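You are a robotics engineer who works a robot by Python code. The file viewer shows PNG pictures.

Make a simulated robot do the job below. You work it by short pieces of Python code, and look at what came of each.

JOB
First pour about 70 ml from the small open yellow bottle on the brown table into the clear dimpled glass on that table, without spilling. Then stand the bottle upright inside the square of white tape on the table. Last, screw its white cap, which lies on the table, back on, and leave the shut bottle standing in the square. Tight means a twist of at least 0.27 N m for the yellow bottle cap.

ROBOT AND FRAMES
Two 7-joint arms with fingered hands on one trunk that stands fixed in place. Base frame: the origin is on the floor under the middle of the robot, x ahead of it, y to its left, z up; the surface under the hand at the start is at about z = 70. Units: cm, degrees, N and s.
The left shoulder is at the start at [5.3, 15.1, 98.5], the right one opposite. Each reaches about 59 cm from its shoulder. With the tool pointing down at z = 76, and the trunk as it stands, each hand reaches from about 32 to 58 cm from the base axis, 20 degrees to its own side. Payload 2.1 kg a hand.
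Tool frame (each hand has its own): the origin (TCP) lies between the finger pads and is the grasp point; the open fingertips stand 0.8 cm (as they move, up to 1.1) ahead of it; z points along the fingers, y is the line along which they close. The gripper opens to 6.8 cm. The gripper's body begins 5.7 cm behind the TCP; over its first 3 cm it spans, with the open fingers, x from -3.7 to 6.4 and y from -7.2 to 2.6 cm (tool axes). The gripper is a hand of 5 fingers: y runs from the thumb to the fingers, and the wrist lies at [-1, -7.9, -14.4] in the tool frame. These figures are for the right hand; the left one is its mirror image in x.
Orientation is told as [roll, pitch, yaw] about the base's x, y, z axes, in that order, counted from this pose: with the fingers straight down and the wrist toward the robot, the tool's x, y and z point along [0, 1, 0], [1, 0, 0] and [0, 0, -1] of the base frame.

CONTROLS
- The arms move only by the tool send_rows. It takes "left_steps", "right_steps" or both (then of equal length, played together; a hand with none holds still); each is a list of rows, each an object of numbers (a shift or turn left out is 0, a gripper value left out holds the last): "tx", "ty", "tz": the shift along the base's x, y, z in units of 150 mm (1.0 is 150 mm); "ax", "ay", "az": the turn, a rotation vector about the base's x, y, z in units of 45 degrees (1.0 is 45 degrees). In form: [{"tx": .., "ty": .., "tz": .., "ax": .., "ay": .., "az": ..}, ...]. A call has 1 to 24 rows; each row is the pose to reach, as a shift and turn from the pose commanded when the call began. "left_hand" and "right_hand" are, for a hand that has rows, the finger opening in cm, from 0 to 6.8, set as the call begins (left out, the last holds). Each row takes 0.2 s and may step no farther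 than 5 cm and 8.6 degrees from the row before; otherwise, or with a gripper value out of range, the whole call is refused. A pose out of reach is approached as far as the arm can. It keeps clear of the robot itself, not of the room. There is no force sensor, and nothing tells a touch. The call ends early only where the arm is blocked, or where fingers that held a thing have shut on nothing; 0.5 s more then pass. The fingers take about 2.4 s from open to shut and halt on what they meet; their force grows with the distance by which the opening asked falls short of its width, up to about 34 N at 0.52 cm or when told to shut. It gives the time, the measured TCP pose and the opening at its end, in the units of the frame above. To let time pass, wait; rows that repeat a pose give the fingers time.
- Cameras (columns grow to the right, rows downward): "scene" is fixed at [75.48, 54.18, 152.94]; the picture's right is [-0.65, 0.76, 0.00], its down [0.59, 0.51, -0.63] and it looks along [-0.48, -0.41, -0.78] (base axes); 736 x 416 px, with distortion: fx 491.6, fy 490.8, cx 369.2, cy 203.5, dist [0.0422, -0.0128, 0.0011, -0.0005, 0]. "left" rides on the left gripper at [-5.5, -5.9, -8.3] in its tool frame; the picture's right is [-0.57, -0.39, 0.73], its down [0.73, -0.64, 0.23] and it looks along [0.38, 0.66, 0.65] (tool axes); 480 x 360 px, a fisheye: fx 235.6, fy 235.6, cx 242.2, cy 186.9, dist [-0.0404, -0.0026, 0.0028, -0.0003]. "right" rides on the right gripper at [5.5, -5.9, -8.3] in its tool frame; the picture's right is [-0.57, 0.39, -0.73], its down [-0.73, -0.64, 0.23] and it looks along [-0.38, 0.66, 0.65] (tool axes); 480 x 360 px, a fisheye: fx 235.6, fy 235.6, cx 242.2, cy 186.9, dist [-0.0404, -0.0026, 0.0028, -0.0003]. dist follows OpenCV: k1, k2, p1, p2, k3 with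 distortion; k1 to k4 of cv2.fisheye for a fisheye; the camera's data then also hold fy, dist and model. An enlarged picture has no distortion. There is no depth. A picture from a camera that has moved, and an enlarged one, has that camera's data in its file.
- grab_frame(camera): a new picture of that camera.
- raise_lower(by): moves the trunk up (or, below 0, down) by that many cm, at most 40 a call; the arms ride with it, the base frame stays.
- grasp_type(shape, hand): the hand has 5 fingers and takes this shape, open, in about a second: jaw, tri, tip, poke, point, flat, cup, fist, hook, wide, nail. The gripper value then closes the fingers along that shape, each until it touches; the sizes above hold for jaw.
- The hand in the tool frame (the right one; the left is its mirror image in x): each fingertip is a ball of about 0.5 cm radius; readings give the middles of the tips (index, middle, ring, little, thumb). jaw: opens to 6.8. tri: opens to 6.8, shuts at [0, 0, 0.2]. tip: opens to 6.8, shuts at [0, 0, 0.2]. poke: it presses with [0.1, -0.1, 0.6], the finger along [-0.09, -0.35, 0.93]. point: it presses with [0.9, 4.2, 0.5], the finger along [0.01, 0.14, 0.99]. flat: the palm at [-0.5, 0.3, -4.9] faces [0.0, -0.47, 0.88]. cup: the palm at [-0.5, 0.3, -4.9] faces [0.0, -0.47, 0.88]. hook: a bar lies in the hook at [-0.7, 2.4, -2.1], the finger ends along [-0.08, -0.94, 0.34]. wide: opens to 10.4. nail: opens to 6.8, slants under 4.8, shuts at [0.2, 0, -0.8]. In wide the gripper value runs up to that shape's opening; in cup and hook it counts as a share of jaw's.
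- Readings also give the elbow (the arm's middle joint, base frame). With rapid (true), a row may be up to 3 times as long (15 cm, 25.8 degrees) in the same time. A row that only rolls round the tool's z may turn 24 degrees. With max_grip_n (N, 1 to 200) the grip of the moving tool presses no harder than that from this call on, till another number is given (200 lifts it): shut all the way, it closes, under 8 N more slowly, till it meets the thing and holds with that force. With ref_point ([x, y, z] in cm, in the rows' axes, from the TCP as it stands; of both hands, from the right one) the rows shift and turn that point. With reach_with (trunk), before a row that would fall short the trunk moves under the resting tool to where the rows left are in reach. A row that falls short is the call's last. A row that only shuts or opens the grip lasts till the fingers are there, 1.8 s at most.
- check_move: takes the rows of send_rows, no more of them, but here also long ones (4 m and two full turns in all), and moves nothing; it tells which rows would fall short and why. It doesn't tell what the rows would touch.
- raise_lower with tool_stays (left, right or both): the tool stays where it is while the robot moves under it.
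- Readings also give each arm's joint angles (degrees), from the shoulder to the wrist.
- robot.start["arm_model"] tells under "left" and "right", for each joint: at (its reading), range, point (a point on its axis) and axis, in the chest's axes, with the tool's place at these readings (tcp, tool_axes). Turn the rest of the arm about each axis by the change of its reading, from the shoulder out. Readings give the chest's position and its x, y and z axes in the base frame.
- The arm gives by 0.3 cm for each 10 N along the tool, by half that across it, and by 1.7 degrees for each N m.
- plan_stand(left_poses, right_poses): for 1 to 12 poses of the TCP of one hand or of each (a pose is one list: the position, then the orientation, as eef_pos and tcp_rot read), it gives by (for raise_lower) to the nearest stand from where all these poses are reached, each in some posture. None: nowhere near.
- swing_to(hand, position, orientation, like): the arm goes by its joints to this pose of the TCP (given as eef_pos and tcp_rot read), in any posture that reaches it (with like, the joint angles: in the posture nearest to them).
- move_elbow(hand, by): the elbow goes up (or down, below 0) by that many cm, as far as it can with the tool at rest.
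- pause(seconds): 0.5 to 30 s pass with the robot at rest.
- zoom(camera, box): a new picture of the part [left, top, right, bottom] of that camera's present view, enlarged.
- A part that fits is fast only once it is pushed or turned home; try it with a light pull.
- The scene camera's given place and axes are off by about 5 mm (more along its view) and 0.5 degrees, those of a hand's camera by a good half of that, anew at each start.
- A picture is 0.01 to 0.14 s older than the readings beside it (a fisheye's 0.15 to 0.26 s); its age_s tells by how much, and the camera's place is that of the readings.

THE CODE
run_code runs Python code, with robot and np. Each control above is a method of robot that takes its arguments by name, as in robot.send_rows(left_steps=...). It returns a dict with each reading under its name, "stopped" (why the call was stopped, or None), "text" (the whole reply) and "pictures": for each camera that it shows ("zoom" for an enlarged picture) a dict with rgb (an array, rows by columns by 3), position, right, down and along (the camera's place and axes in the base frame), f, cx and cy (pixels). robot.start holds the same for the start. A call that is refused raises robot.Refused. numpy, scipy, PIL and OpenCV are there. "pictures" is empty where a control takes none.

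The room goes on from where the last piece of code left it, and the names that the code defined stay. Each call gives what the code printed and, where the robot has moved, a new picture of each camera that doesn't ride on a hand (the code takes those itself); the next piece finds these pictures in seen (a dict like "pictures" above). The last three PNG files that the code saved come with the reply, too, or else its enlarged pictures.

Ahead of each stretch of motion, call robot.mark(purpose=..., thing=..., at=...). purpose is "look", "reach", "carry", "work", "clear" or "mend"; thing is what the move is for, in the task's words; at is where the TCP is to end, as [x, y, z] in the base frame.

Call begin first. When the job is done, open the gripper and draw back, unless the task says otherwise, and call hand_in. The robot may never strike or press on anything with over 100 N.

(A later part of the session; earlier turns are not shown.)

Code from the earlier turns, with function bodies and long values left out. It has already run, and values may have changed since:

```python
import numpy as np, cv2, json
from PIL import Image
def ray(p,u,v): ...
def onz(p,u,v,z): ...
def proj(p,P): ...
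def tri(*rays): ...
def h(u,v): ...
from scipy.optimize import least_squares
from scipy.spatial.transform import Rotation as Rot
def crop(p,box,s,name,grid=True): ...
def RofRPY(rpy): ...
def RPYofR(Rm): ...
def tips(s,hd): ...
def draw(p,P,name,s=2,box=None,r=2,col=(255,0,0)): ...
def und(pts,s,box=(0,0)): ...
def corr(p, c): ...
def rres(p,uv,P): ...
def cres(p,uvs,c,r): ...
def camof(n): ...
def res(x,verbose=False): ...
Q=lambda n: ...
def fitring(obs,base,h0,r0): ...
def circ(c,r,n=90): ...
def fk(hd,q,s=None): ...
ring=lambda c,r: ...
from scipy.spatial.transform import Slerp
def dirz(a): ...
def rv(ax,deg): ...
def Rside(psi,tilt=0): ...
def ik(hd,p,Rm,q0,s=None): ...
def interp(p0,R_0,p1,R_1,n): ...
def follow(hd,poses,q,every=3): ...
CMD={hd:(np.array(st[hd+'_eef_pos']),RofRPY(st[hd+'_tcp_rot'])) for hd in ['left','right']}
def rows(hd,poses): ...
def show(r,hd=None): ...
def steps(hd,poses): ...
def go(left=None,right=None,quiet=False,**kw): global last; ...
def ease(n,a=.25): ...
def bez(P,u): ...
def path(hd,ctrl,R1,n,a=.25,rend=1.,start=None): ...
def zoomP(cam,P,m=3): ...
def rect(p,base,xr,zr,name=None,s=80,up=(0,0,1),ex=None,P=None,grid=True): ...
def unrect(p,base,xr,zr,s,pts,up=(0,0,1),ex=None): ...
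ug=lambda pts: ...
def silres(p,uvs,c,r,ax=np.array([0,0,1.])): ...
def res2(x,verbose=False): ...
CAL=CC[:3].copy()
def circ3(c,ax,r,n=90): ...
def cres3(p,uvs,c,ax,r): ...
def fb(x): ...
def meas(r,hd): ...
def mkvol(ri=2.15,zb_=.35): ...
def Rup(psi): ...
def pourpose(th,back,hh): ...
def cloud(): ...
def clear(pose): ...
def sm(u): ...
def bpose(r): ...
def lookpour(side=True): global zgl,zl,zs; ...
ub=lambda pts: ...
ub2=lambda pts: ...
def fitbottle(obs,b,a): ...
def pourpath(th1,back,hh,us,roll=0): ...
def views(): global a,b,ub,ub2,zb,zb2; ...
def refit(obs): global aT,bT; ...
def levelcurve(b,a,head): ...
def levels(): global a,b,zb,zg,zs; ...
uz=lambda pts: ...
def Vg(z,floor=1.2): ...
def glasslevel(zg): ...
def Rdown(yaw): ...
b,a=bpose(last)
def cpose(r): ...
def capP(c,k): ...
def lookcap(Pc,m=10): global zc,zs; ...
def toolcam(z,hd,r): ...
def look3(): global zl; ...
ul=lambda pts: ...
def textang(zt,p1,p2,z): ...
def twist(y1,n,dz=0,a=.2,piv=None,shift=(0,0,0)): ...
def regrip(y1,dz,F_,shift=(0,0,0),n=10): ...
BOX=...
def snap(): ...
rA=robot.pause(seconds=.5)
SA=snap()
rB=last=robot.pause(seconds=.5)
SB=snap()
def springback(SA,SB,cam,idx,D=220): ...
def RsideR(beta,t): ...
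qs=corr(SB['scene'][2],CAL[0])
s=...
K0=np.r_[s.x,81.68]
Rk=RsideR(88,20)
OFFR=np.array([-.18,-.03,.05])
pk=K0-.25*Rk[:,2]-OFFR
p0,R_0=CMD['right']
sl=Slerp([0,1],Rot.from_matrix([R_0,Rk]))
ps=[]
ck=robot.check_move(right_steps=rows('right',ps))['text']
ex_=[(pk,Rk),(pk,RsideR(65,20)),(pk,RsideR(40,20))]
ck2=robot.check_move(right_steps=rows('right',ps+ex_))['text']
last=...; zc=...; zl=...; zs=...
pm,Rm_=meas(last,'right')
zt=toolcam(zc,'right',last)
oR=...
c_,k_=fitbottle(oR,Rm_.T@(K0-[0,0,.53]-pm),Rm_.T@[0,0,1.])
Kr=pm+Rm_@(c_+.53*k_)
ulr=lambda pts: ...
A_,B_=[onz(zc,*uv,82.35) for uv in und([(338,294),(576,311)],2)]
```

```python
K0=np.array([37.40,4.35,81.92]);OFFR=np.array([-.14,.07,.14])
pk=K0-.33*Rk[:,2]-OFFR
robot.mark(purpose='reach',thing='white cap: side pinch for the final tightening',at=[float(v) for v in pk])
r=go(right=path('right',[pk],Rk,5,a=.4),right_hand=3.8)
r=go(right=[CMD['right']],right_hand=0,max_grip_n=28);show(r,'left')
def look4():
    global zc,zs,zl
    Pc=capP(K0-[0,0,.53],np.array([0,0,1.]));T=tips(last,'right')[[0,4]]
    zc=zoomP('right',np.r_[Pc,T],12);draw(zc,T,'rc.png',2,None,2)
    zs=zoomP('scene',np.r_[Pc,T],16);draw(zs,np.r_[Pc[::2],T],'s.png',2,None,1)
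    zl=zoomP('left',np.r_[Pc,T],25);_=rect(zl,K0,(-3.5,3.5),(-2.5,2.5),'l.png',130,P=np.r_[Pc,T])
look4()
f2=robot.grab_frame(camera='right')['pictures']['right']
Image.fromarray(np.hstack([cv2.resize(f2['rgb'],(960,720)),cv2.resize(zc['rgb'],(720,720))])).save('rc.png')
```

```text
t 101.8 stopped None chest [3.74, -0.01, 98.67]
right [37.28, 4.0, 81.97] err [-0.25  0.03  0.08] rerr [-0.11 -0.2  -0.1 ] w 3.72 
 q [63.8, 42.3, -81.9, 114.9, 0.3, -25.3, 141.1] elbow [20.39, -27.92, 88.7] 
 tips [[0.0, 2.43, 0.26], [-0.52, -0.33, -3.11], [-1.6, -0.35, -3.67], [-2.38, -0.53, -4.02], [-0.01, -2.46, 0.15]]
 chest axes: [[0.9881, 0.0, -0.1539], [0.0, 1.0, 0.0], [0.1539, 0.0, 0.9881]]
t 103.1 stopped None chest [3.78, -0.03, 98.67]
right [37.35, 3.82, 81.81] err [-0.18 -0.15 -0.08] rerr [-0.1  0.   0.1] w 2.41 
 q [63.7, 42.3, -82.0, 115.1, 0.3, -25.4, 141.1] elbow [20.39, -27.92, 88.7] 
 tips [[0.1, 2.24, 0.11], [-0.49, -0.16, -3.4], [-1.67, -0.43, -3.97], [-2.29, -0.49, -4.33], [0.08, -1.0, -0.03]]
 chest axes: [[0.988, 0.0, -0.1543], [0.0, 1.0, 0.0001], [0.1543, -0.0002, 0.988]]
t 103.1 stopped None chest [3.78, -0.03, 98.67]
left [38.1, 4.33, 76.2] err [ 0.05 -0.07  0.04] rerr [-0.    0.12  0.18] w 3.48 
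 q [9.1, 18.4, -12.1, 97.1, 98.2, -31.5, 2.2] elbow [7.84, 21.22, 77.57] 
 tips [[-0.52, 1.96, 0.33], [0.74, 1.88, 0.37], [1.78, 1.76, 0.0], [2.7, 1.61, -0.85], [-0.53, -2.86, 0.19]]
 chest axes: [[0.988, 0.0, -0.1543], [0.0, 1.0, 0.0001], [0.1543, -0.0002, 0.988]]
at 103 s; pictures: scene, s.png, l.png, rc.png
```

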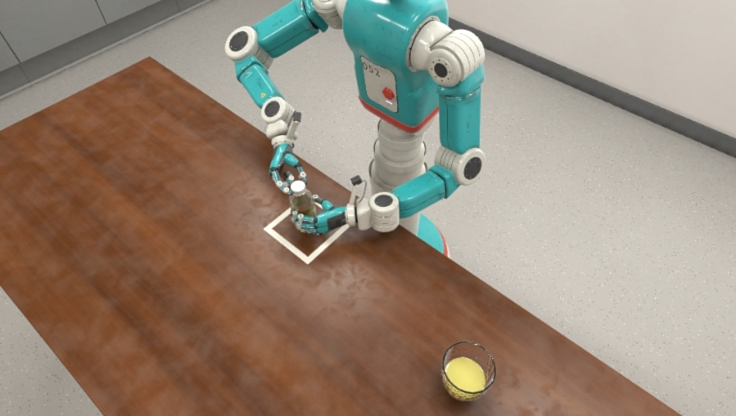

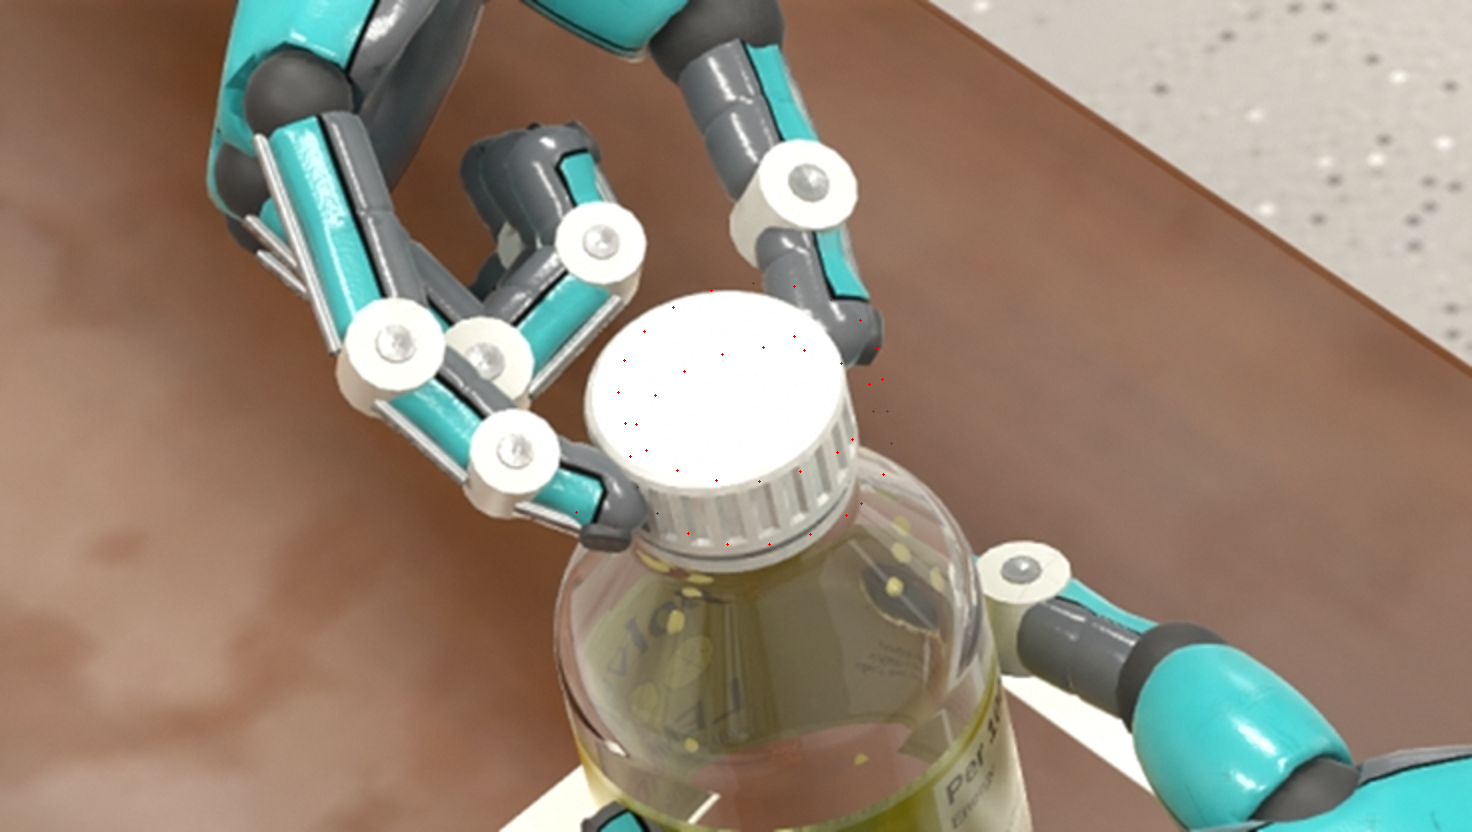

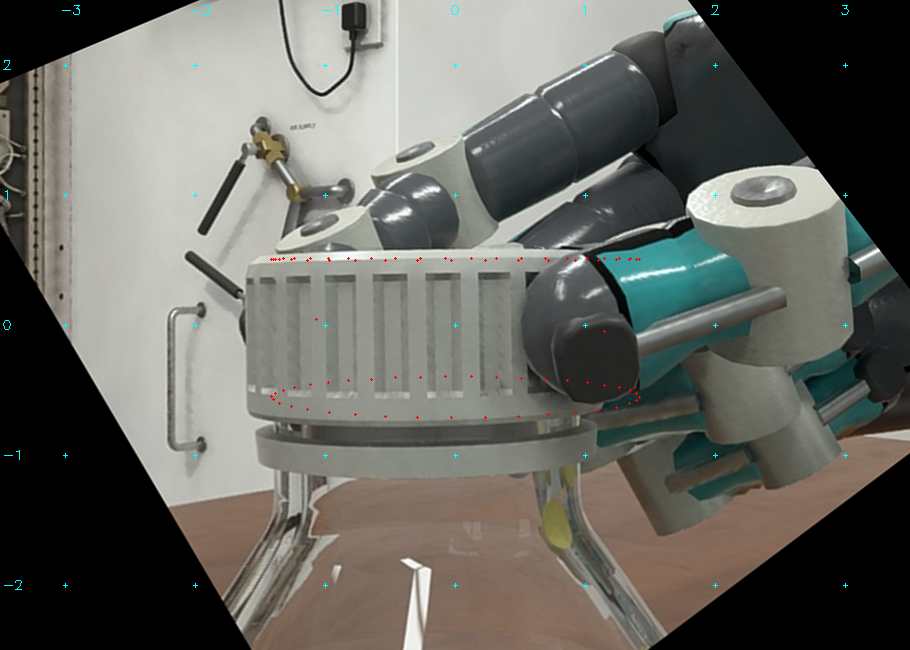

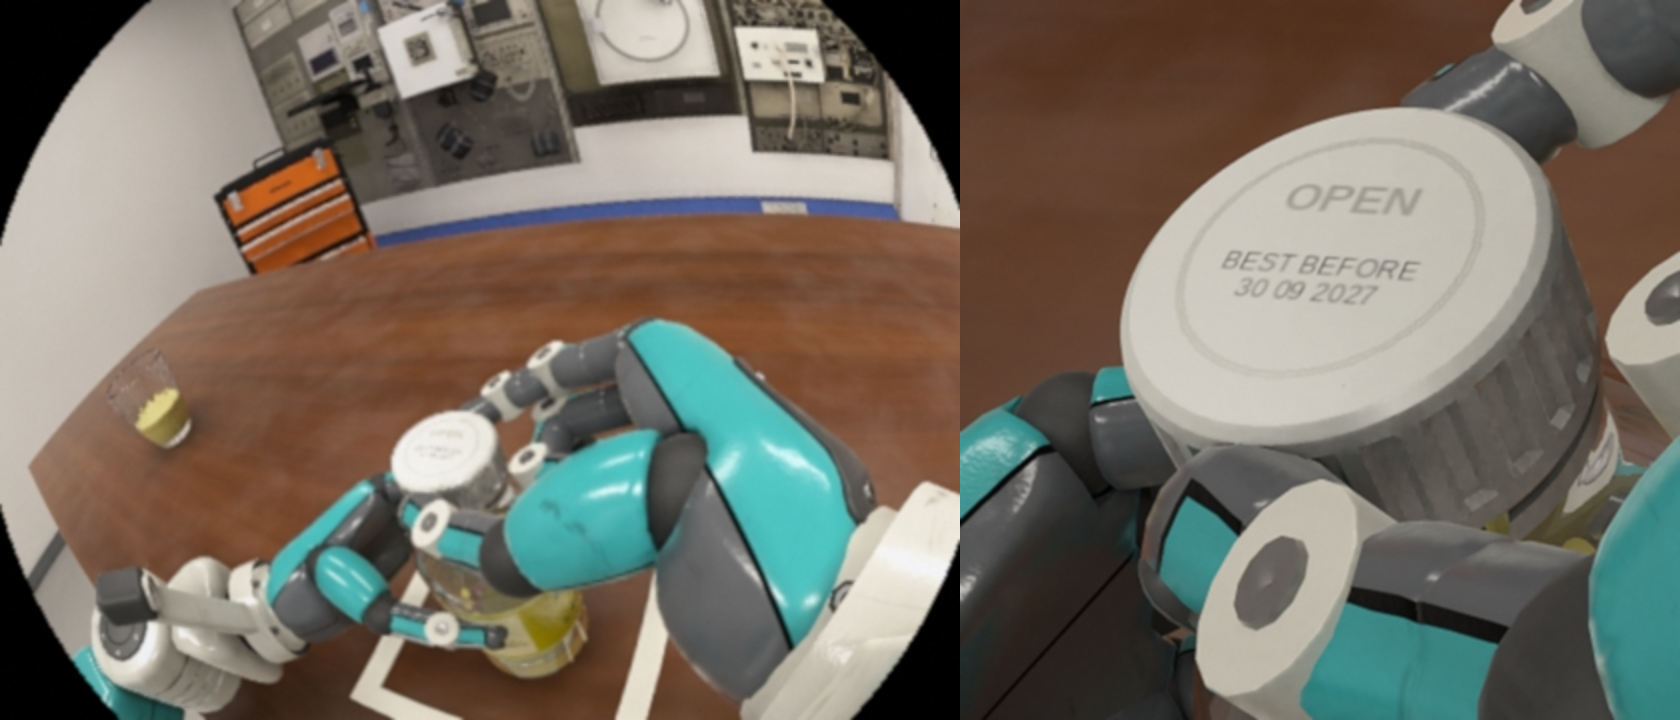

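```python
zt=toolcam(zc,'right',last);pm,Rm_=meas(last,'right')
u15=lambda pts:und([(x-960,y) for x,y in pts],1.5)
oR=[(zt,u15([(1420,106),(1119,340),(1290,445),(1562,225),(1230,172),(1480,365)]),1.03,1.4),(zt,u15([(1390,141),(1179,305),(1280,375),(1482,215)]),1.1,.97),(zt,u15([(1600,360),(1560,465),(1500,510)]),0,1.4)]
c_,k_=fitbottle(oR,Rm_.T@(K0-[0,0,.53]-pm),Rm_.T@[0,0,1.]);cm=c_+.53*k_;print('cap mid in tool',cm,Rm_@k_*57.3)
if cm[2]>.25:
    pk=pk+.33*dirz(88)-.3*Rk[:,1]+[0,0,.03]
    robot.mark(purpose='reach',thing='white cap: centre the pinch',at=[float(v) for v in pk])
    r=go(right=[CMD['right']]+path('right',[pk],Rk,2,a=.5),right_hand=3.5)
    r=go(right=[CMD['right']],right_hand=0,max_grip_n=28);show(r,'left')
    look4()
```

```text
res [-0.    0.01 -0.01 -0.01  0.01 -0.01  0.01  0.02  0.01 -0.02 -0.03 -0.03  0.04  0.  ]
cap mid in tool [0.05 0.18 0.2 ] [ 2.38  1.28 57.24]
at 103 s; pictures: none, as the robot has not moved
```

```python
BOX['right']=[[165,5,225,65],[215,25,275,85],[290,0,350,55],[365,10,425,70],[110,75,180,135]]
BOX['left']=BOX['left'][:3]
r=last=rC=robot.pause(seconds=.5);show(r);SC=snap();look4()
```

```text
t 103.6 stopped None chest [3.73, -0.02, 98.68]
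left [38.0, 4.23, 76.33] err [-0.05 -0.17  0.17] rerr [0.1  0.14 0.09] w 3.49 
 q [9.1, 18.5, -12.1, 97.2, 98.2, -31.5, 2.3] elbow [7.94, 21.32, 77.61] 
 tips [[-0.3, 1.99, 0.33], [0.71, 1.96, 0.22], [1.78, 1.89, -0.01], [2.7, 1.61, -0.85], [-0.32, -2.9, 0.29]]
right [37.32, 3.82, 81.81] err [-0.21 -0.15 -0.08] rerr [-0.1 -0.1  0.1] w 2.31 
 q [63.7, 42.3, -82.0, 115.0, 0.3, -25.2, 141.0] elbow [20.39, -27.92, 88.7] 
 tips [[-0.01, 2.18, 0.06], [-0.53, -0.22, -3.66], [-1.64, -0.5, -4.26], [-2.39, -0.47, -4.59], [0.08, -0.91, 0.11]]
 chest axes: [[0.9881, 0.0, -0.1538], [0.0, 1.0, 0.0001], [0.1538, -0.0001, 0.9881]]
at 104 s; pictures: scene, rc.png, s.png, l.png
```

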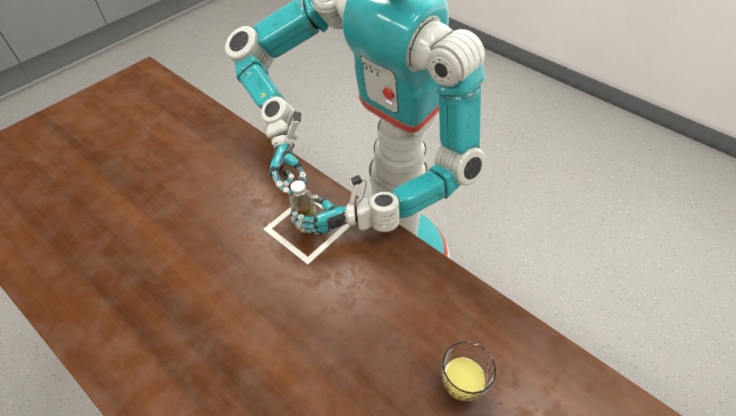

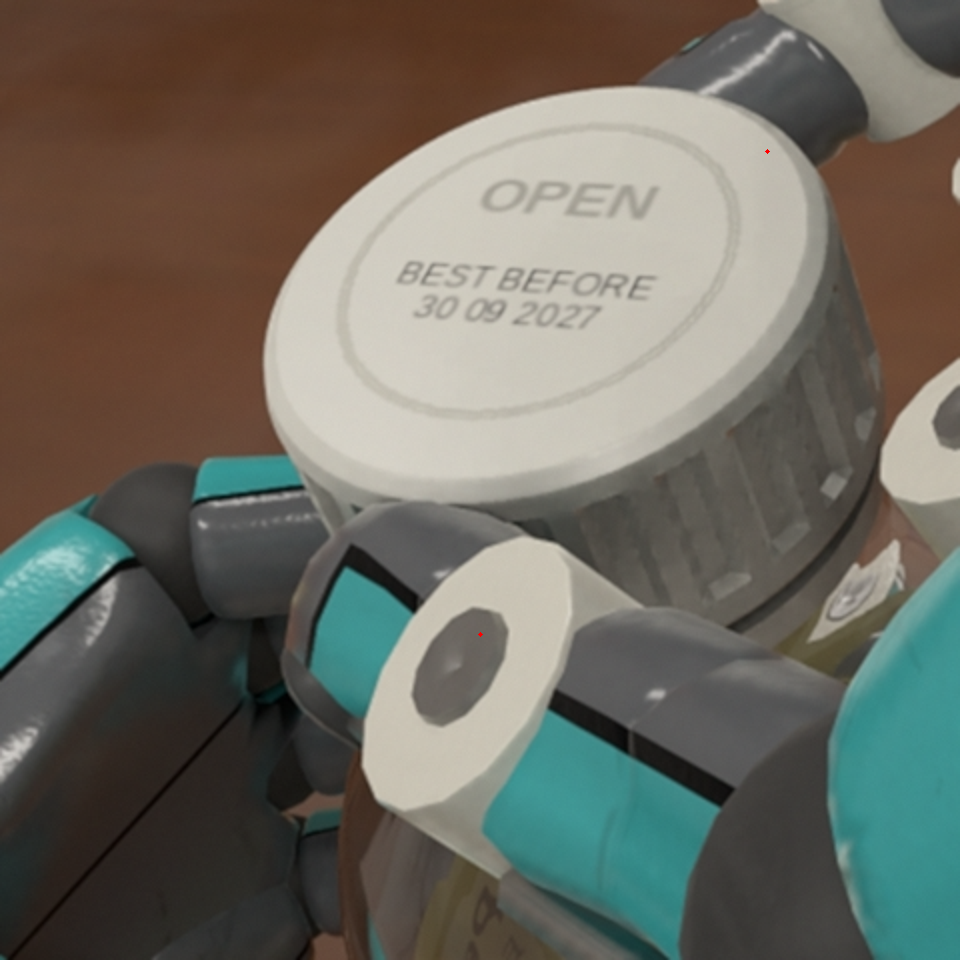

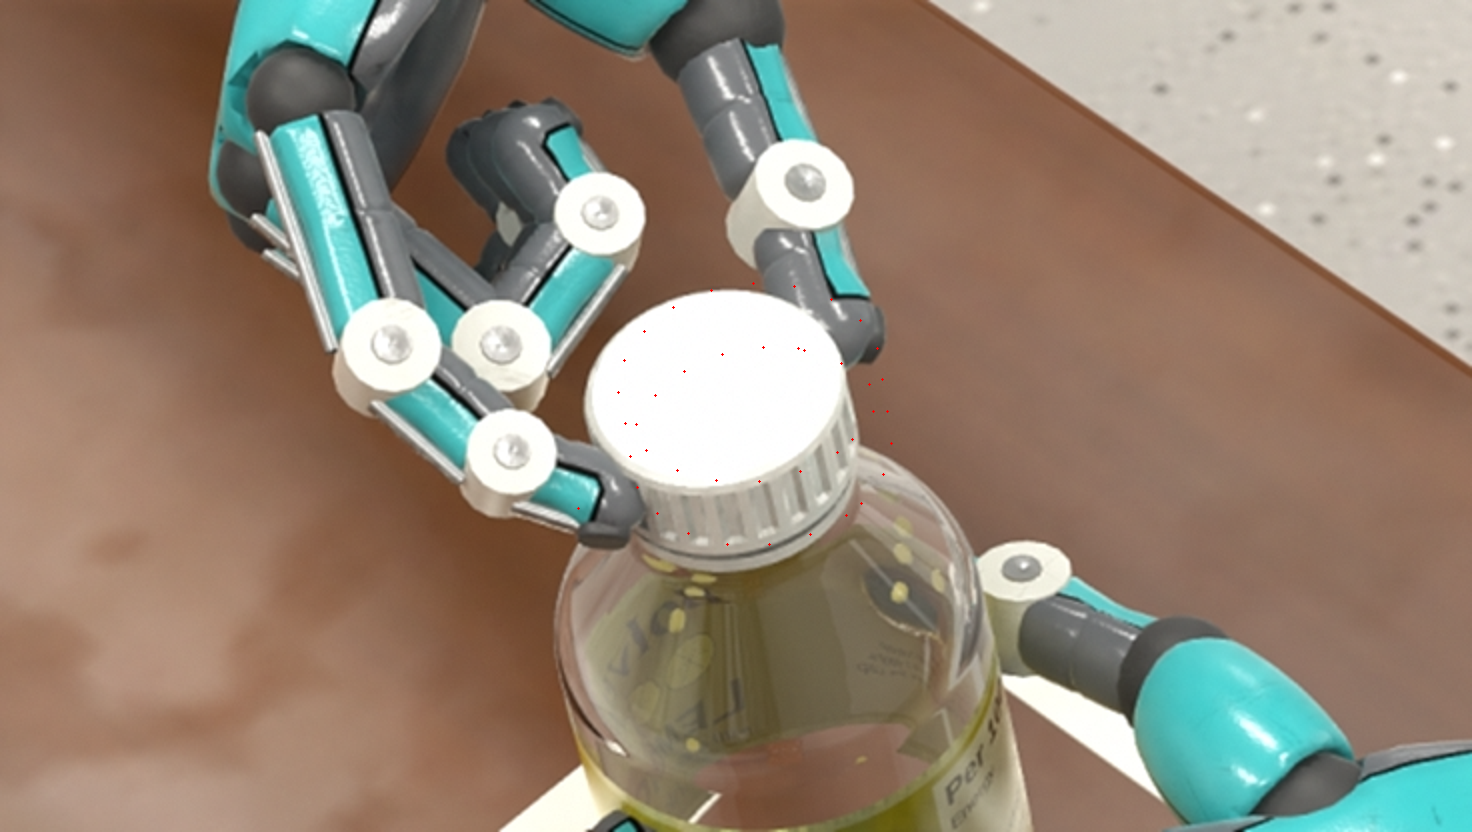

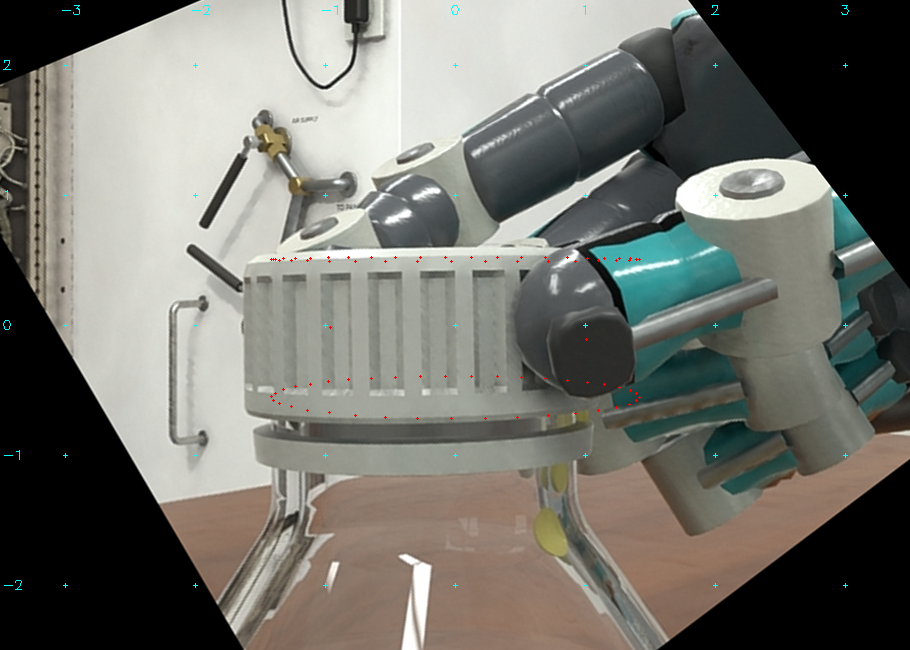

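```python
def twist2(deg,n):
    p0,R_0=CMD['right'];piv=np.array([0,.3,.3]);c=p0+R_0@piv
    return [(c-rv([0,0,1],-deg*u)@R_0@piv,rv([0,0,1],-deg*u)@R_0) for u in ease(n,.3)]
ps=twist2(16,4)
robot.mark(purpose='work',thing='screw the white cap tight',at=[float(v) for v in ps[-1][0]])
rD=go(right=ps+[ps[-1]]);show(rD,'left');SD=snap();springback(SD,SC,'left',[1,2,3]);look4()
```

```text
t 104.9 stopped None chest [3.71, 0.01, 98.68]
right [37.24, 4.08, 82.1] err [-0.23  0.01  0.21] rerr [ 0.41 -0.03  0.3 ] w 2.33 
 q [52.7, 36.6, -74.9, 122.2, -11.4, -49.5, 145.0] elbow [19.05, -26.05, 85.07] 
 tips [[-0.01, 2.18, 0.06], [-0.51, -0.19, -3.9], [-1.64, -0.5, -4.26], [-2.46, -0.33, -4.59], [0.01, -0.93, -0.03]]
 chest axes: [[0.9881, 0.0, -0.1536], [0.0, 1.0, -0.0002], [0.1536, 0.0002, 0.9881]]
t 104.9 stopped None chest [3.71, 0.01, 98.68]
left [38.03, 4.44, 76.48] err [-0.02  0.04  0.32] rerr [-0.11  0.21 -0.12] w 3.43 
 q [9.3, 18.6, -12.0, 96.9, 98.5, -31.9, 2.2] elbow [8.11, 21.57, 77.63] 
 tips [[-0.3, 1.99, 0.33], [0.71, 1.96, 0.22], [1.78, 1.89, -0.01], [2.82, 1.57, -0.78], [-0.32, -2.9, 0.29]]
 chest axes: [[0.9881, 0.0, -0.1536], [0.0, 1.0, -0.0002], [0.1536, 0.0002, 0.9881]]
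left 164 rot [-0.03  0.04 -0.23] cam shift [0.05 0.12 0.  ] med res 0.002238280246844585
at 105 s; pictures: scene, rc.png, s.png, l.png
```

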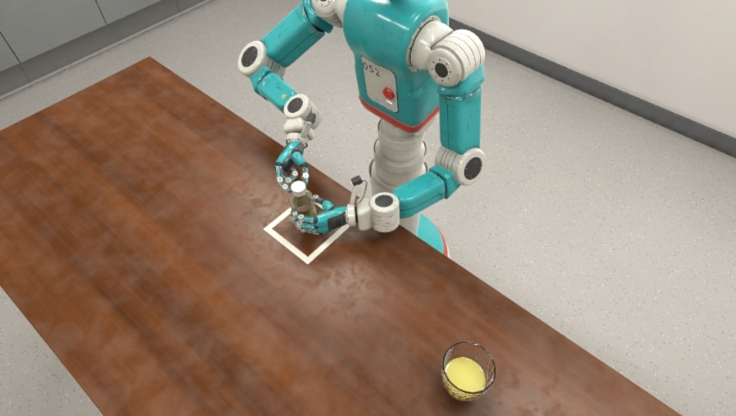

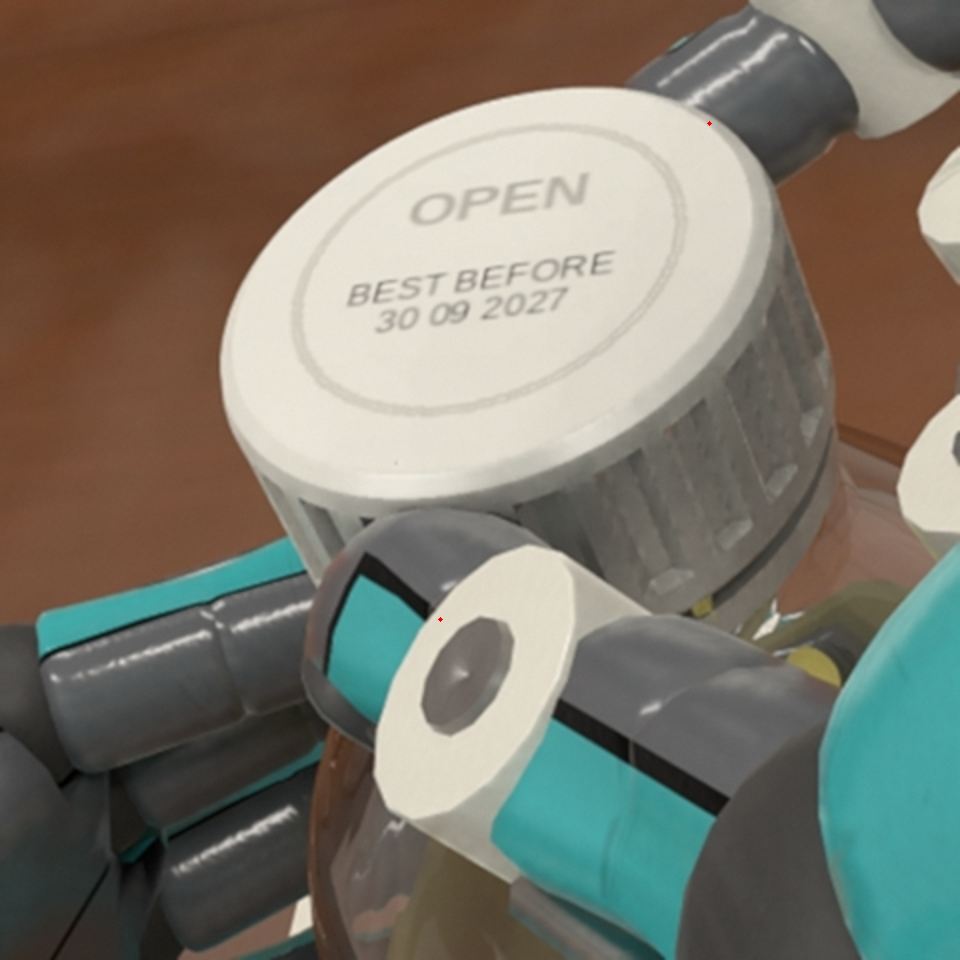

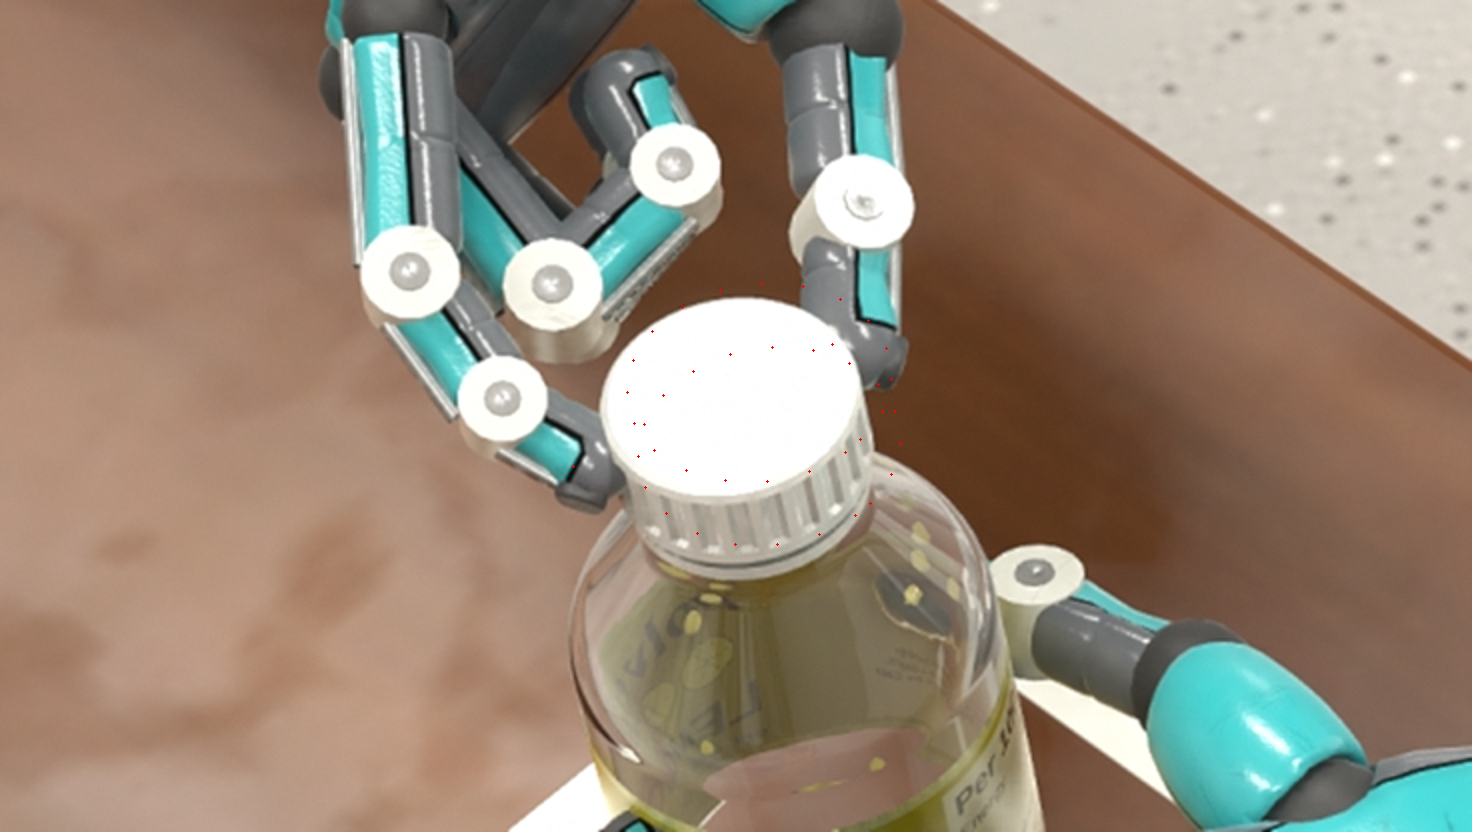

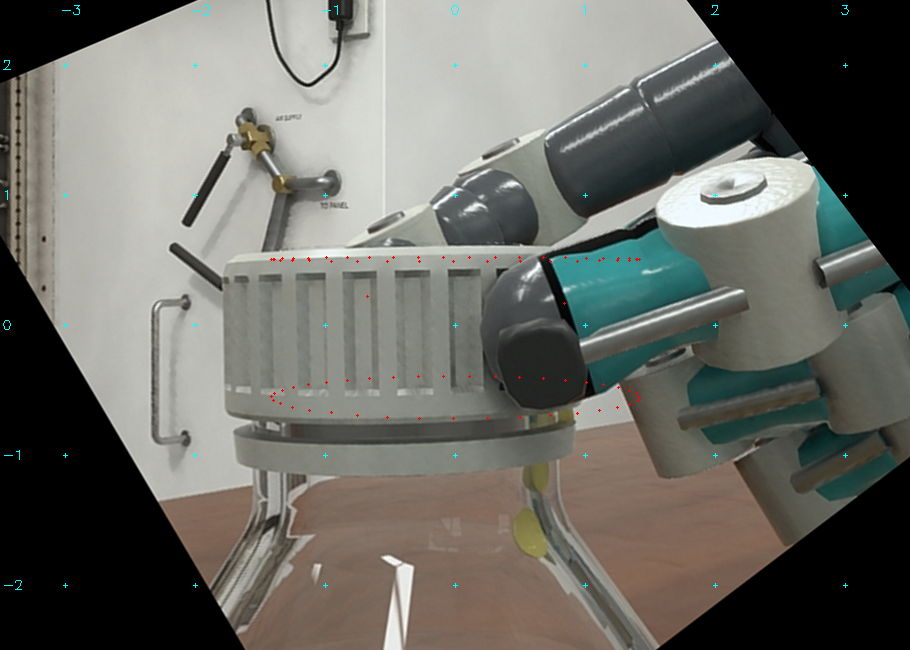

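```python
ps=twist2(15,4)
robot.mark(purpose='work',thing='screw the white cap tight',at=[float(v) for v in ps[-1][0]])
rD=go(right=[CMD['right']]+ps+[ps[-1]],right_hand=0,max_grip_n=200);show(rD,'left');SD=snap();springback(SD,SC,'left',[1,2,3]);look4()
```

```text
t 107.2 stopped stopped in row 6 (right hand): the held thing left the tool; the commanded pose is now the measured one chest [3.72, 0.08, 98.85]
right [37.27, 3.83, 82.13] err [-0.16 -0.34  0.24] rerr [ 0.14  0.03 -0.1 ] w 0.0 
 q [47.7, 28.2, -74.0, 124.0, -21.2, -71.2, 147.0] elbow [18.99, -23.01, 83.47] 
 tips [[0.15, 0.56, 0.39], [-0.55, -0.24, -3.05], [-1.81, -0.39, -3.78], [-2.42, -0.5, -4.03], [-0.05, 0.12, 0.06]]
 stopped in row 6 (right hand): the held thing left the tool; the commanded pose is now the measured one
STOPPED clock: 107.2
left_eef_pos: [37.98, 4.89, 76.52]
left_tcp_rot: [-83.8, -4.2, 8.1]
left_gripper_width: 3.06
left_shape: jaw
left_fingertips: [[-0.54, 2.2, 0.28], [0.65, 2.09, 0.28], [1.78, 1.89, -0.01], [2.84, 1.49, -0.9], [-0.47, -2.71, 0.22]]
left_joint angles: [9.0, 19.0, -11.4, 97.2, 98.8, -31.9, 3.0]
left_elbow: [8.05, 21.62, 78.11]
right_eef_pos: [37.27, 3.83, 82.13]
right_tcp_rot: [70.1, 0.1, -33.1]
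right_gripper_width: 0.0
right_shape: tip
right_fingertips: [[0.15, 0.56, 0.39], [-0.55, -0.24, -3.05], [-1.81, -0.39, -3.78], [-2.42, -0.5, -4.03], [-0.05, 0.12, 0.06]]
right_joint angles: [47.7, 28.2, -74.0, 124.0, -21.2, -71.2, 147.0]
right_elbow: [18.99, -23.01, 83.47]
right joints allow a turn about the tool's z of: [110.0, -240.0]
trunk travel left (down, up): [-22.7, 67.7]
chest position: [3.72, 0.08, 98.85]
chest axes: [[0.9882, -0.0001, -0.1533], [0.0001, 1.0, -0.0003], [0.1533, 0.0003, 0.9882]]
stopped in row 6 (right hand): the held thing left the tool; the commanded pose is now the measured one
t 107.2 stopped stopped in row 6 (right hand): the held thing left the tool; the commanded pose is now the measured one chest [3.72, 0.08, 98.85]
left [37.98, 4.89, 76.52] err [-0.07  0.49  0.36] rerr [-0.48  0.66  0.35] w 3.06 
 q [9.0, 19.0, -11.4, 97.2, 98.8, -31.9, 3.0] elbow [8.05, 21.62, 78.11] 
 tips [[-0.54, 2.2, 0.28], [0.65, 2.09, 0.28], [1.78, 1.89, -0.01], [2.84, 1.49, -0.9], [-0.47, -2.71, 0.22]]
 stopped in row 6 (right hand): the held thing left the tool; the commanded pose is now the measured one
left 148 rot [-0.5   0.55  0.15] cam shift [0.02 0.65 0.09] med res 0.002393809967497459
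at 107 s; pictures: scene, rc.png, s.png, l.png
```

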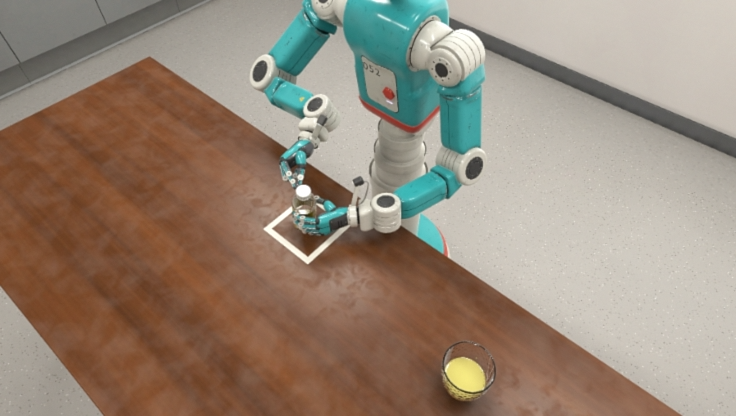

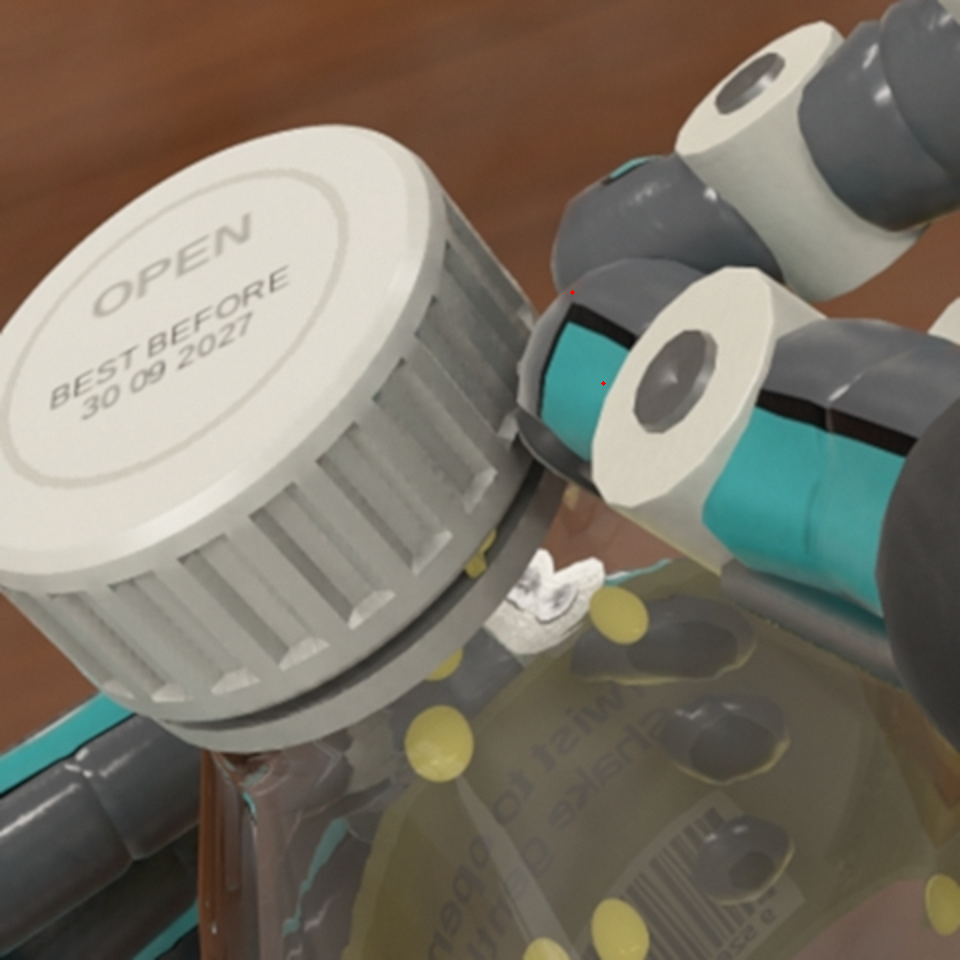

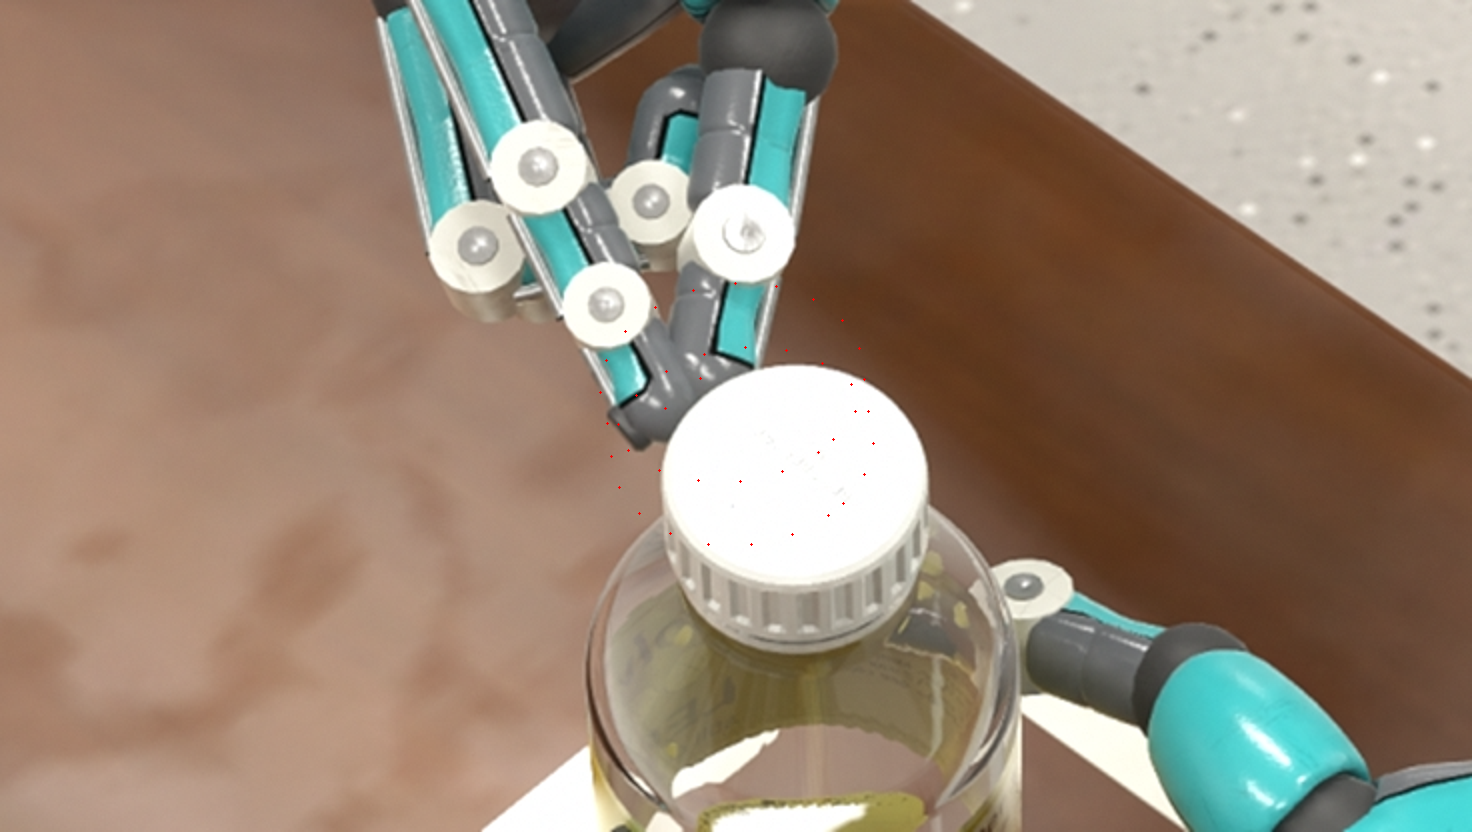

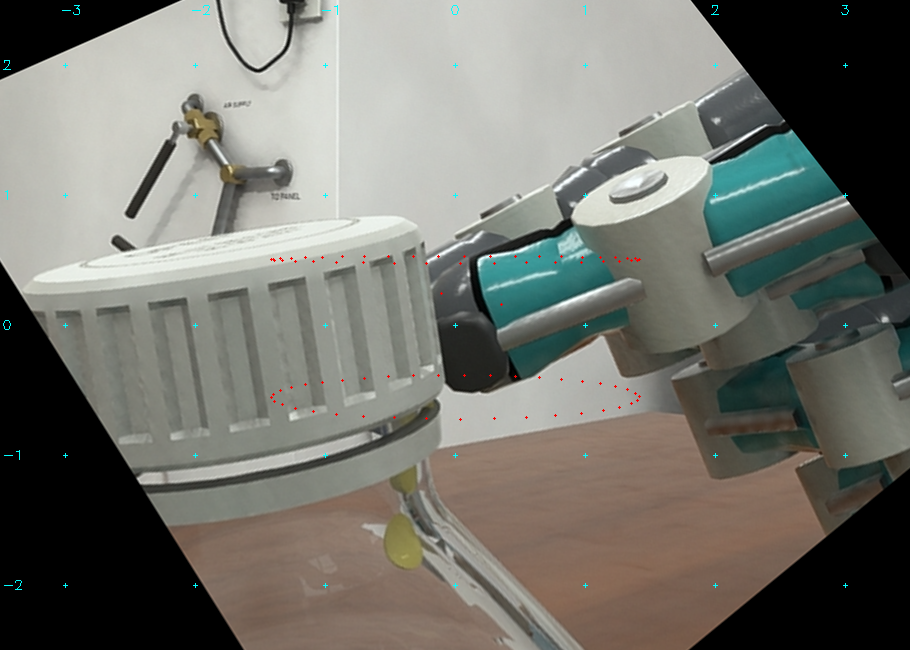

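```python
CMD['right']=meas(last,'right')
p0,R_0=CMD['right'];bk=-dirz(57)
ph=K0+[0,0,4.6]
ps=[(p0+bk*d,R_0) for d in (.3,.8,1.4,2.0)]
sl=Slerp([0,1],Rot.from_matrix([R_0,Rdown(25)]));p1=ps[-1][0]
ps+=[(bez([p1,p1+bk*2+[0,0,1.5],ph+bk*3+[0,0,.8],ph],u),sl(min(u,1)).as_matrix()) for u in ease(14,.18)]
ck=robot.check_move(right_steps=rows('right',ps))['text'];print(ck,steps('right',ps).max(0))
if ck.startswith('every') and steps('right',ps).max(0)[1]<8.6:
    robot.mark(purpose='mend',thing='white cap: back off and come from above',at=[float(v) for v in ph])
    r=go(right=ps,right_hand=3.0)
    r=last=robot.grasp_type(shape='tri',hand='right');show(r)
    views();P=np.r_[circ3(b+12.25*a,a,1.4,30),circ3(b,a,2.35,40)]
    zs=zoomP('scene',P,6);draw(zs,P,'s.png',2,None,1)
```

```text
every row is in reach
right fingertips at the last pose, as now bent (base frame): [[37.8, 4.7, 86.0], [37.3, 3.8, 89.5], [37.6, 2.6, 90.1], [37.9, 2.0, 90.4], [37.4, 4.3, 86.3]] [0.68 7.66]
t 112.1 stopped None chest [3.81, 0.11, 98.84]
right [37.25, 4.26, 86.37] err [-0.15 -0.09 -0.15] rerr [ 0.13 -0.05  0.1 ] w 3.02 
 q [97.7, 19.1, -82.8, 107.0, 58.0, -79.7, 63.9] elbow [26.65, -19.77, 98.52] 
 tips [[0.02, 1.91, 0.29], [-0.68, -0.19, -3.16], [-1.81, -0.39, -3.78], [-2.45, -0.57, -4.06], [0.06, -1.99, 0.24]]
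 chest axes: [[0.988, -0.0001, -0.1546], [0.0, 1.0, -0.0006], [0.1546, 0.0006, 0.988]]
t 113.0 stopped None chest [3.81, 0.11, 98.84]
left [38.09, 4.7, 76.38] err [0.04 0.3  0.22] rerr [-0.24  0.39  0.37] w 3.18 
 q [8.7, 18.9, -11.6, 97.4, 98.6, -31.7, 2.6] elbow [7.78, 21.69, 77.9] 
 tips [[-0.54, 2.02, 0.27], [0.57, 1.95, 0.25], [1.78, 1.89, -0.01], [2.76, 1.57, -0.79], [-0.39, -2.94, 0.18]]
right [37.25, 4.26, 86.38] err [-0.15 -0.09 -0.14] rerr [ 0.13 -0.05  0.1 ] w 6.11 
 q [97.7, 19.1, -82.8, 107.0, 58.1, -79.7, 63.9] elbow [26.65, -19.77, 98.52] 
 tips [[0.48, 3.85, 0.16], [-0.6, 3.63, 0.23], [-1.81, -0.39, -3.78], [-2.45, -0.57, -4.06], [-0.06, -3.93, 0.09]]
 chest axes: [[0.988, -0.0001, -0.1546], [0.0, 1.0, -0.0006], [0.1546, 0.0006, 0.988]]
at 113 s; pictures: scene, zb.png, zb2.png, s.png
```

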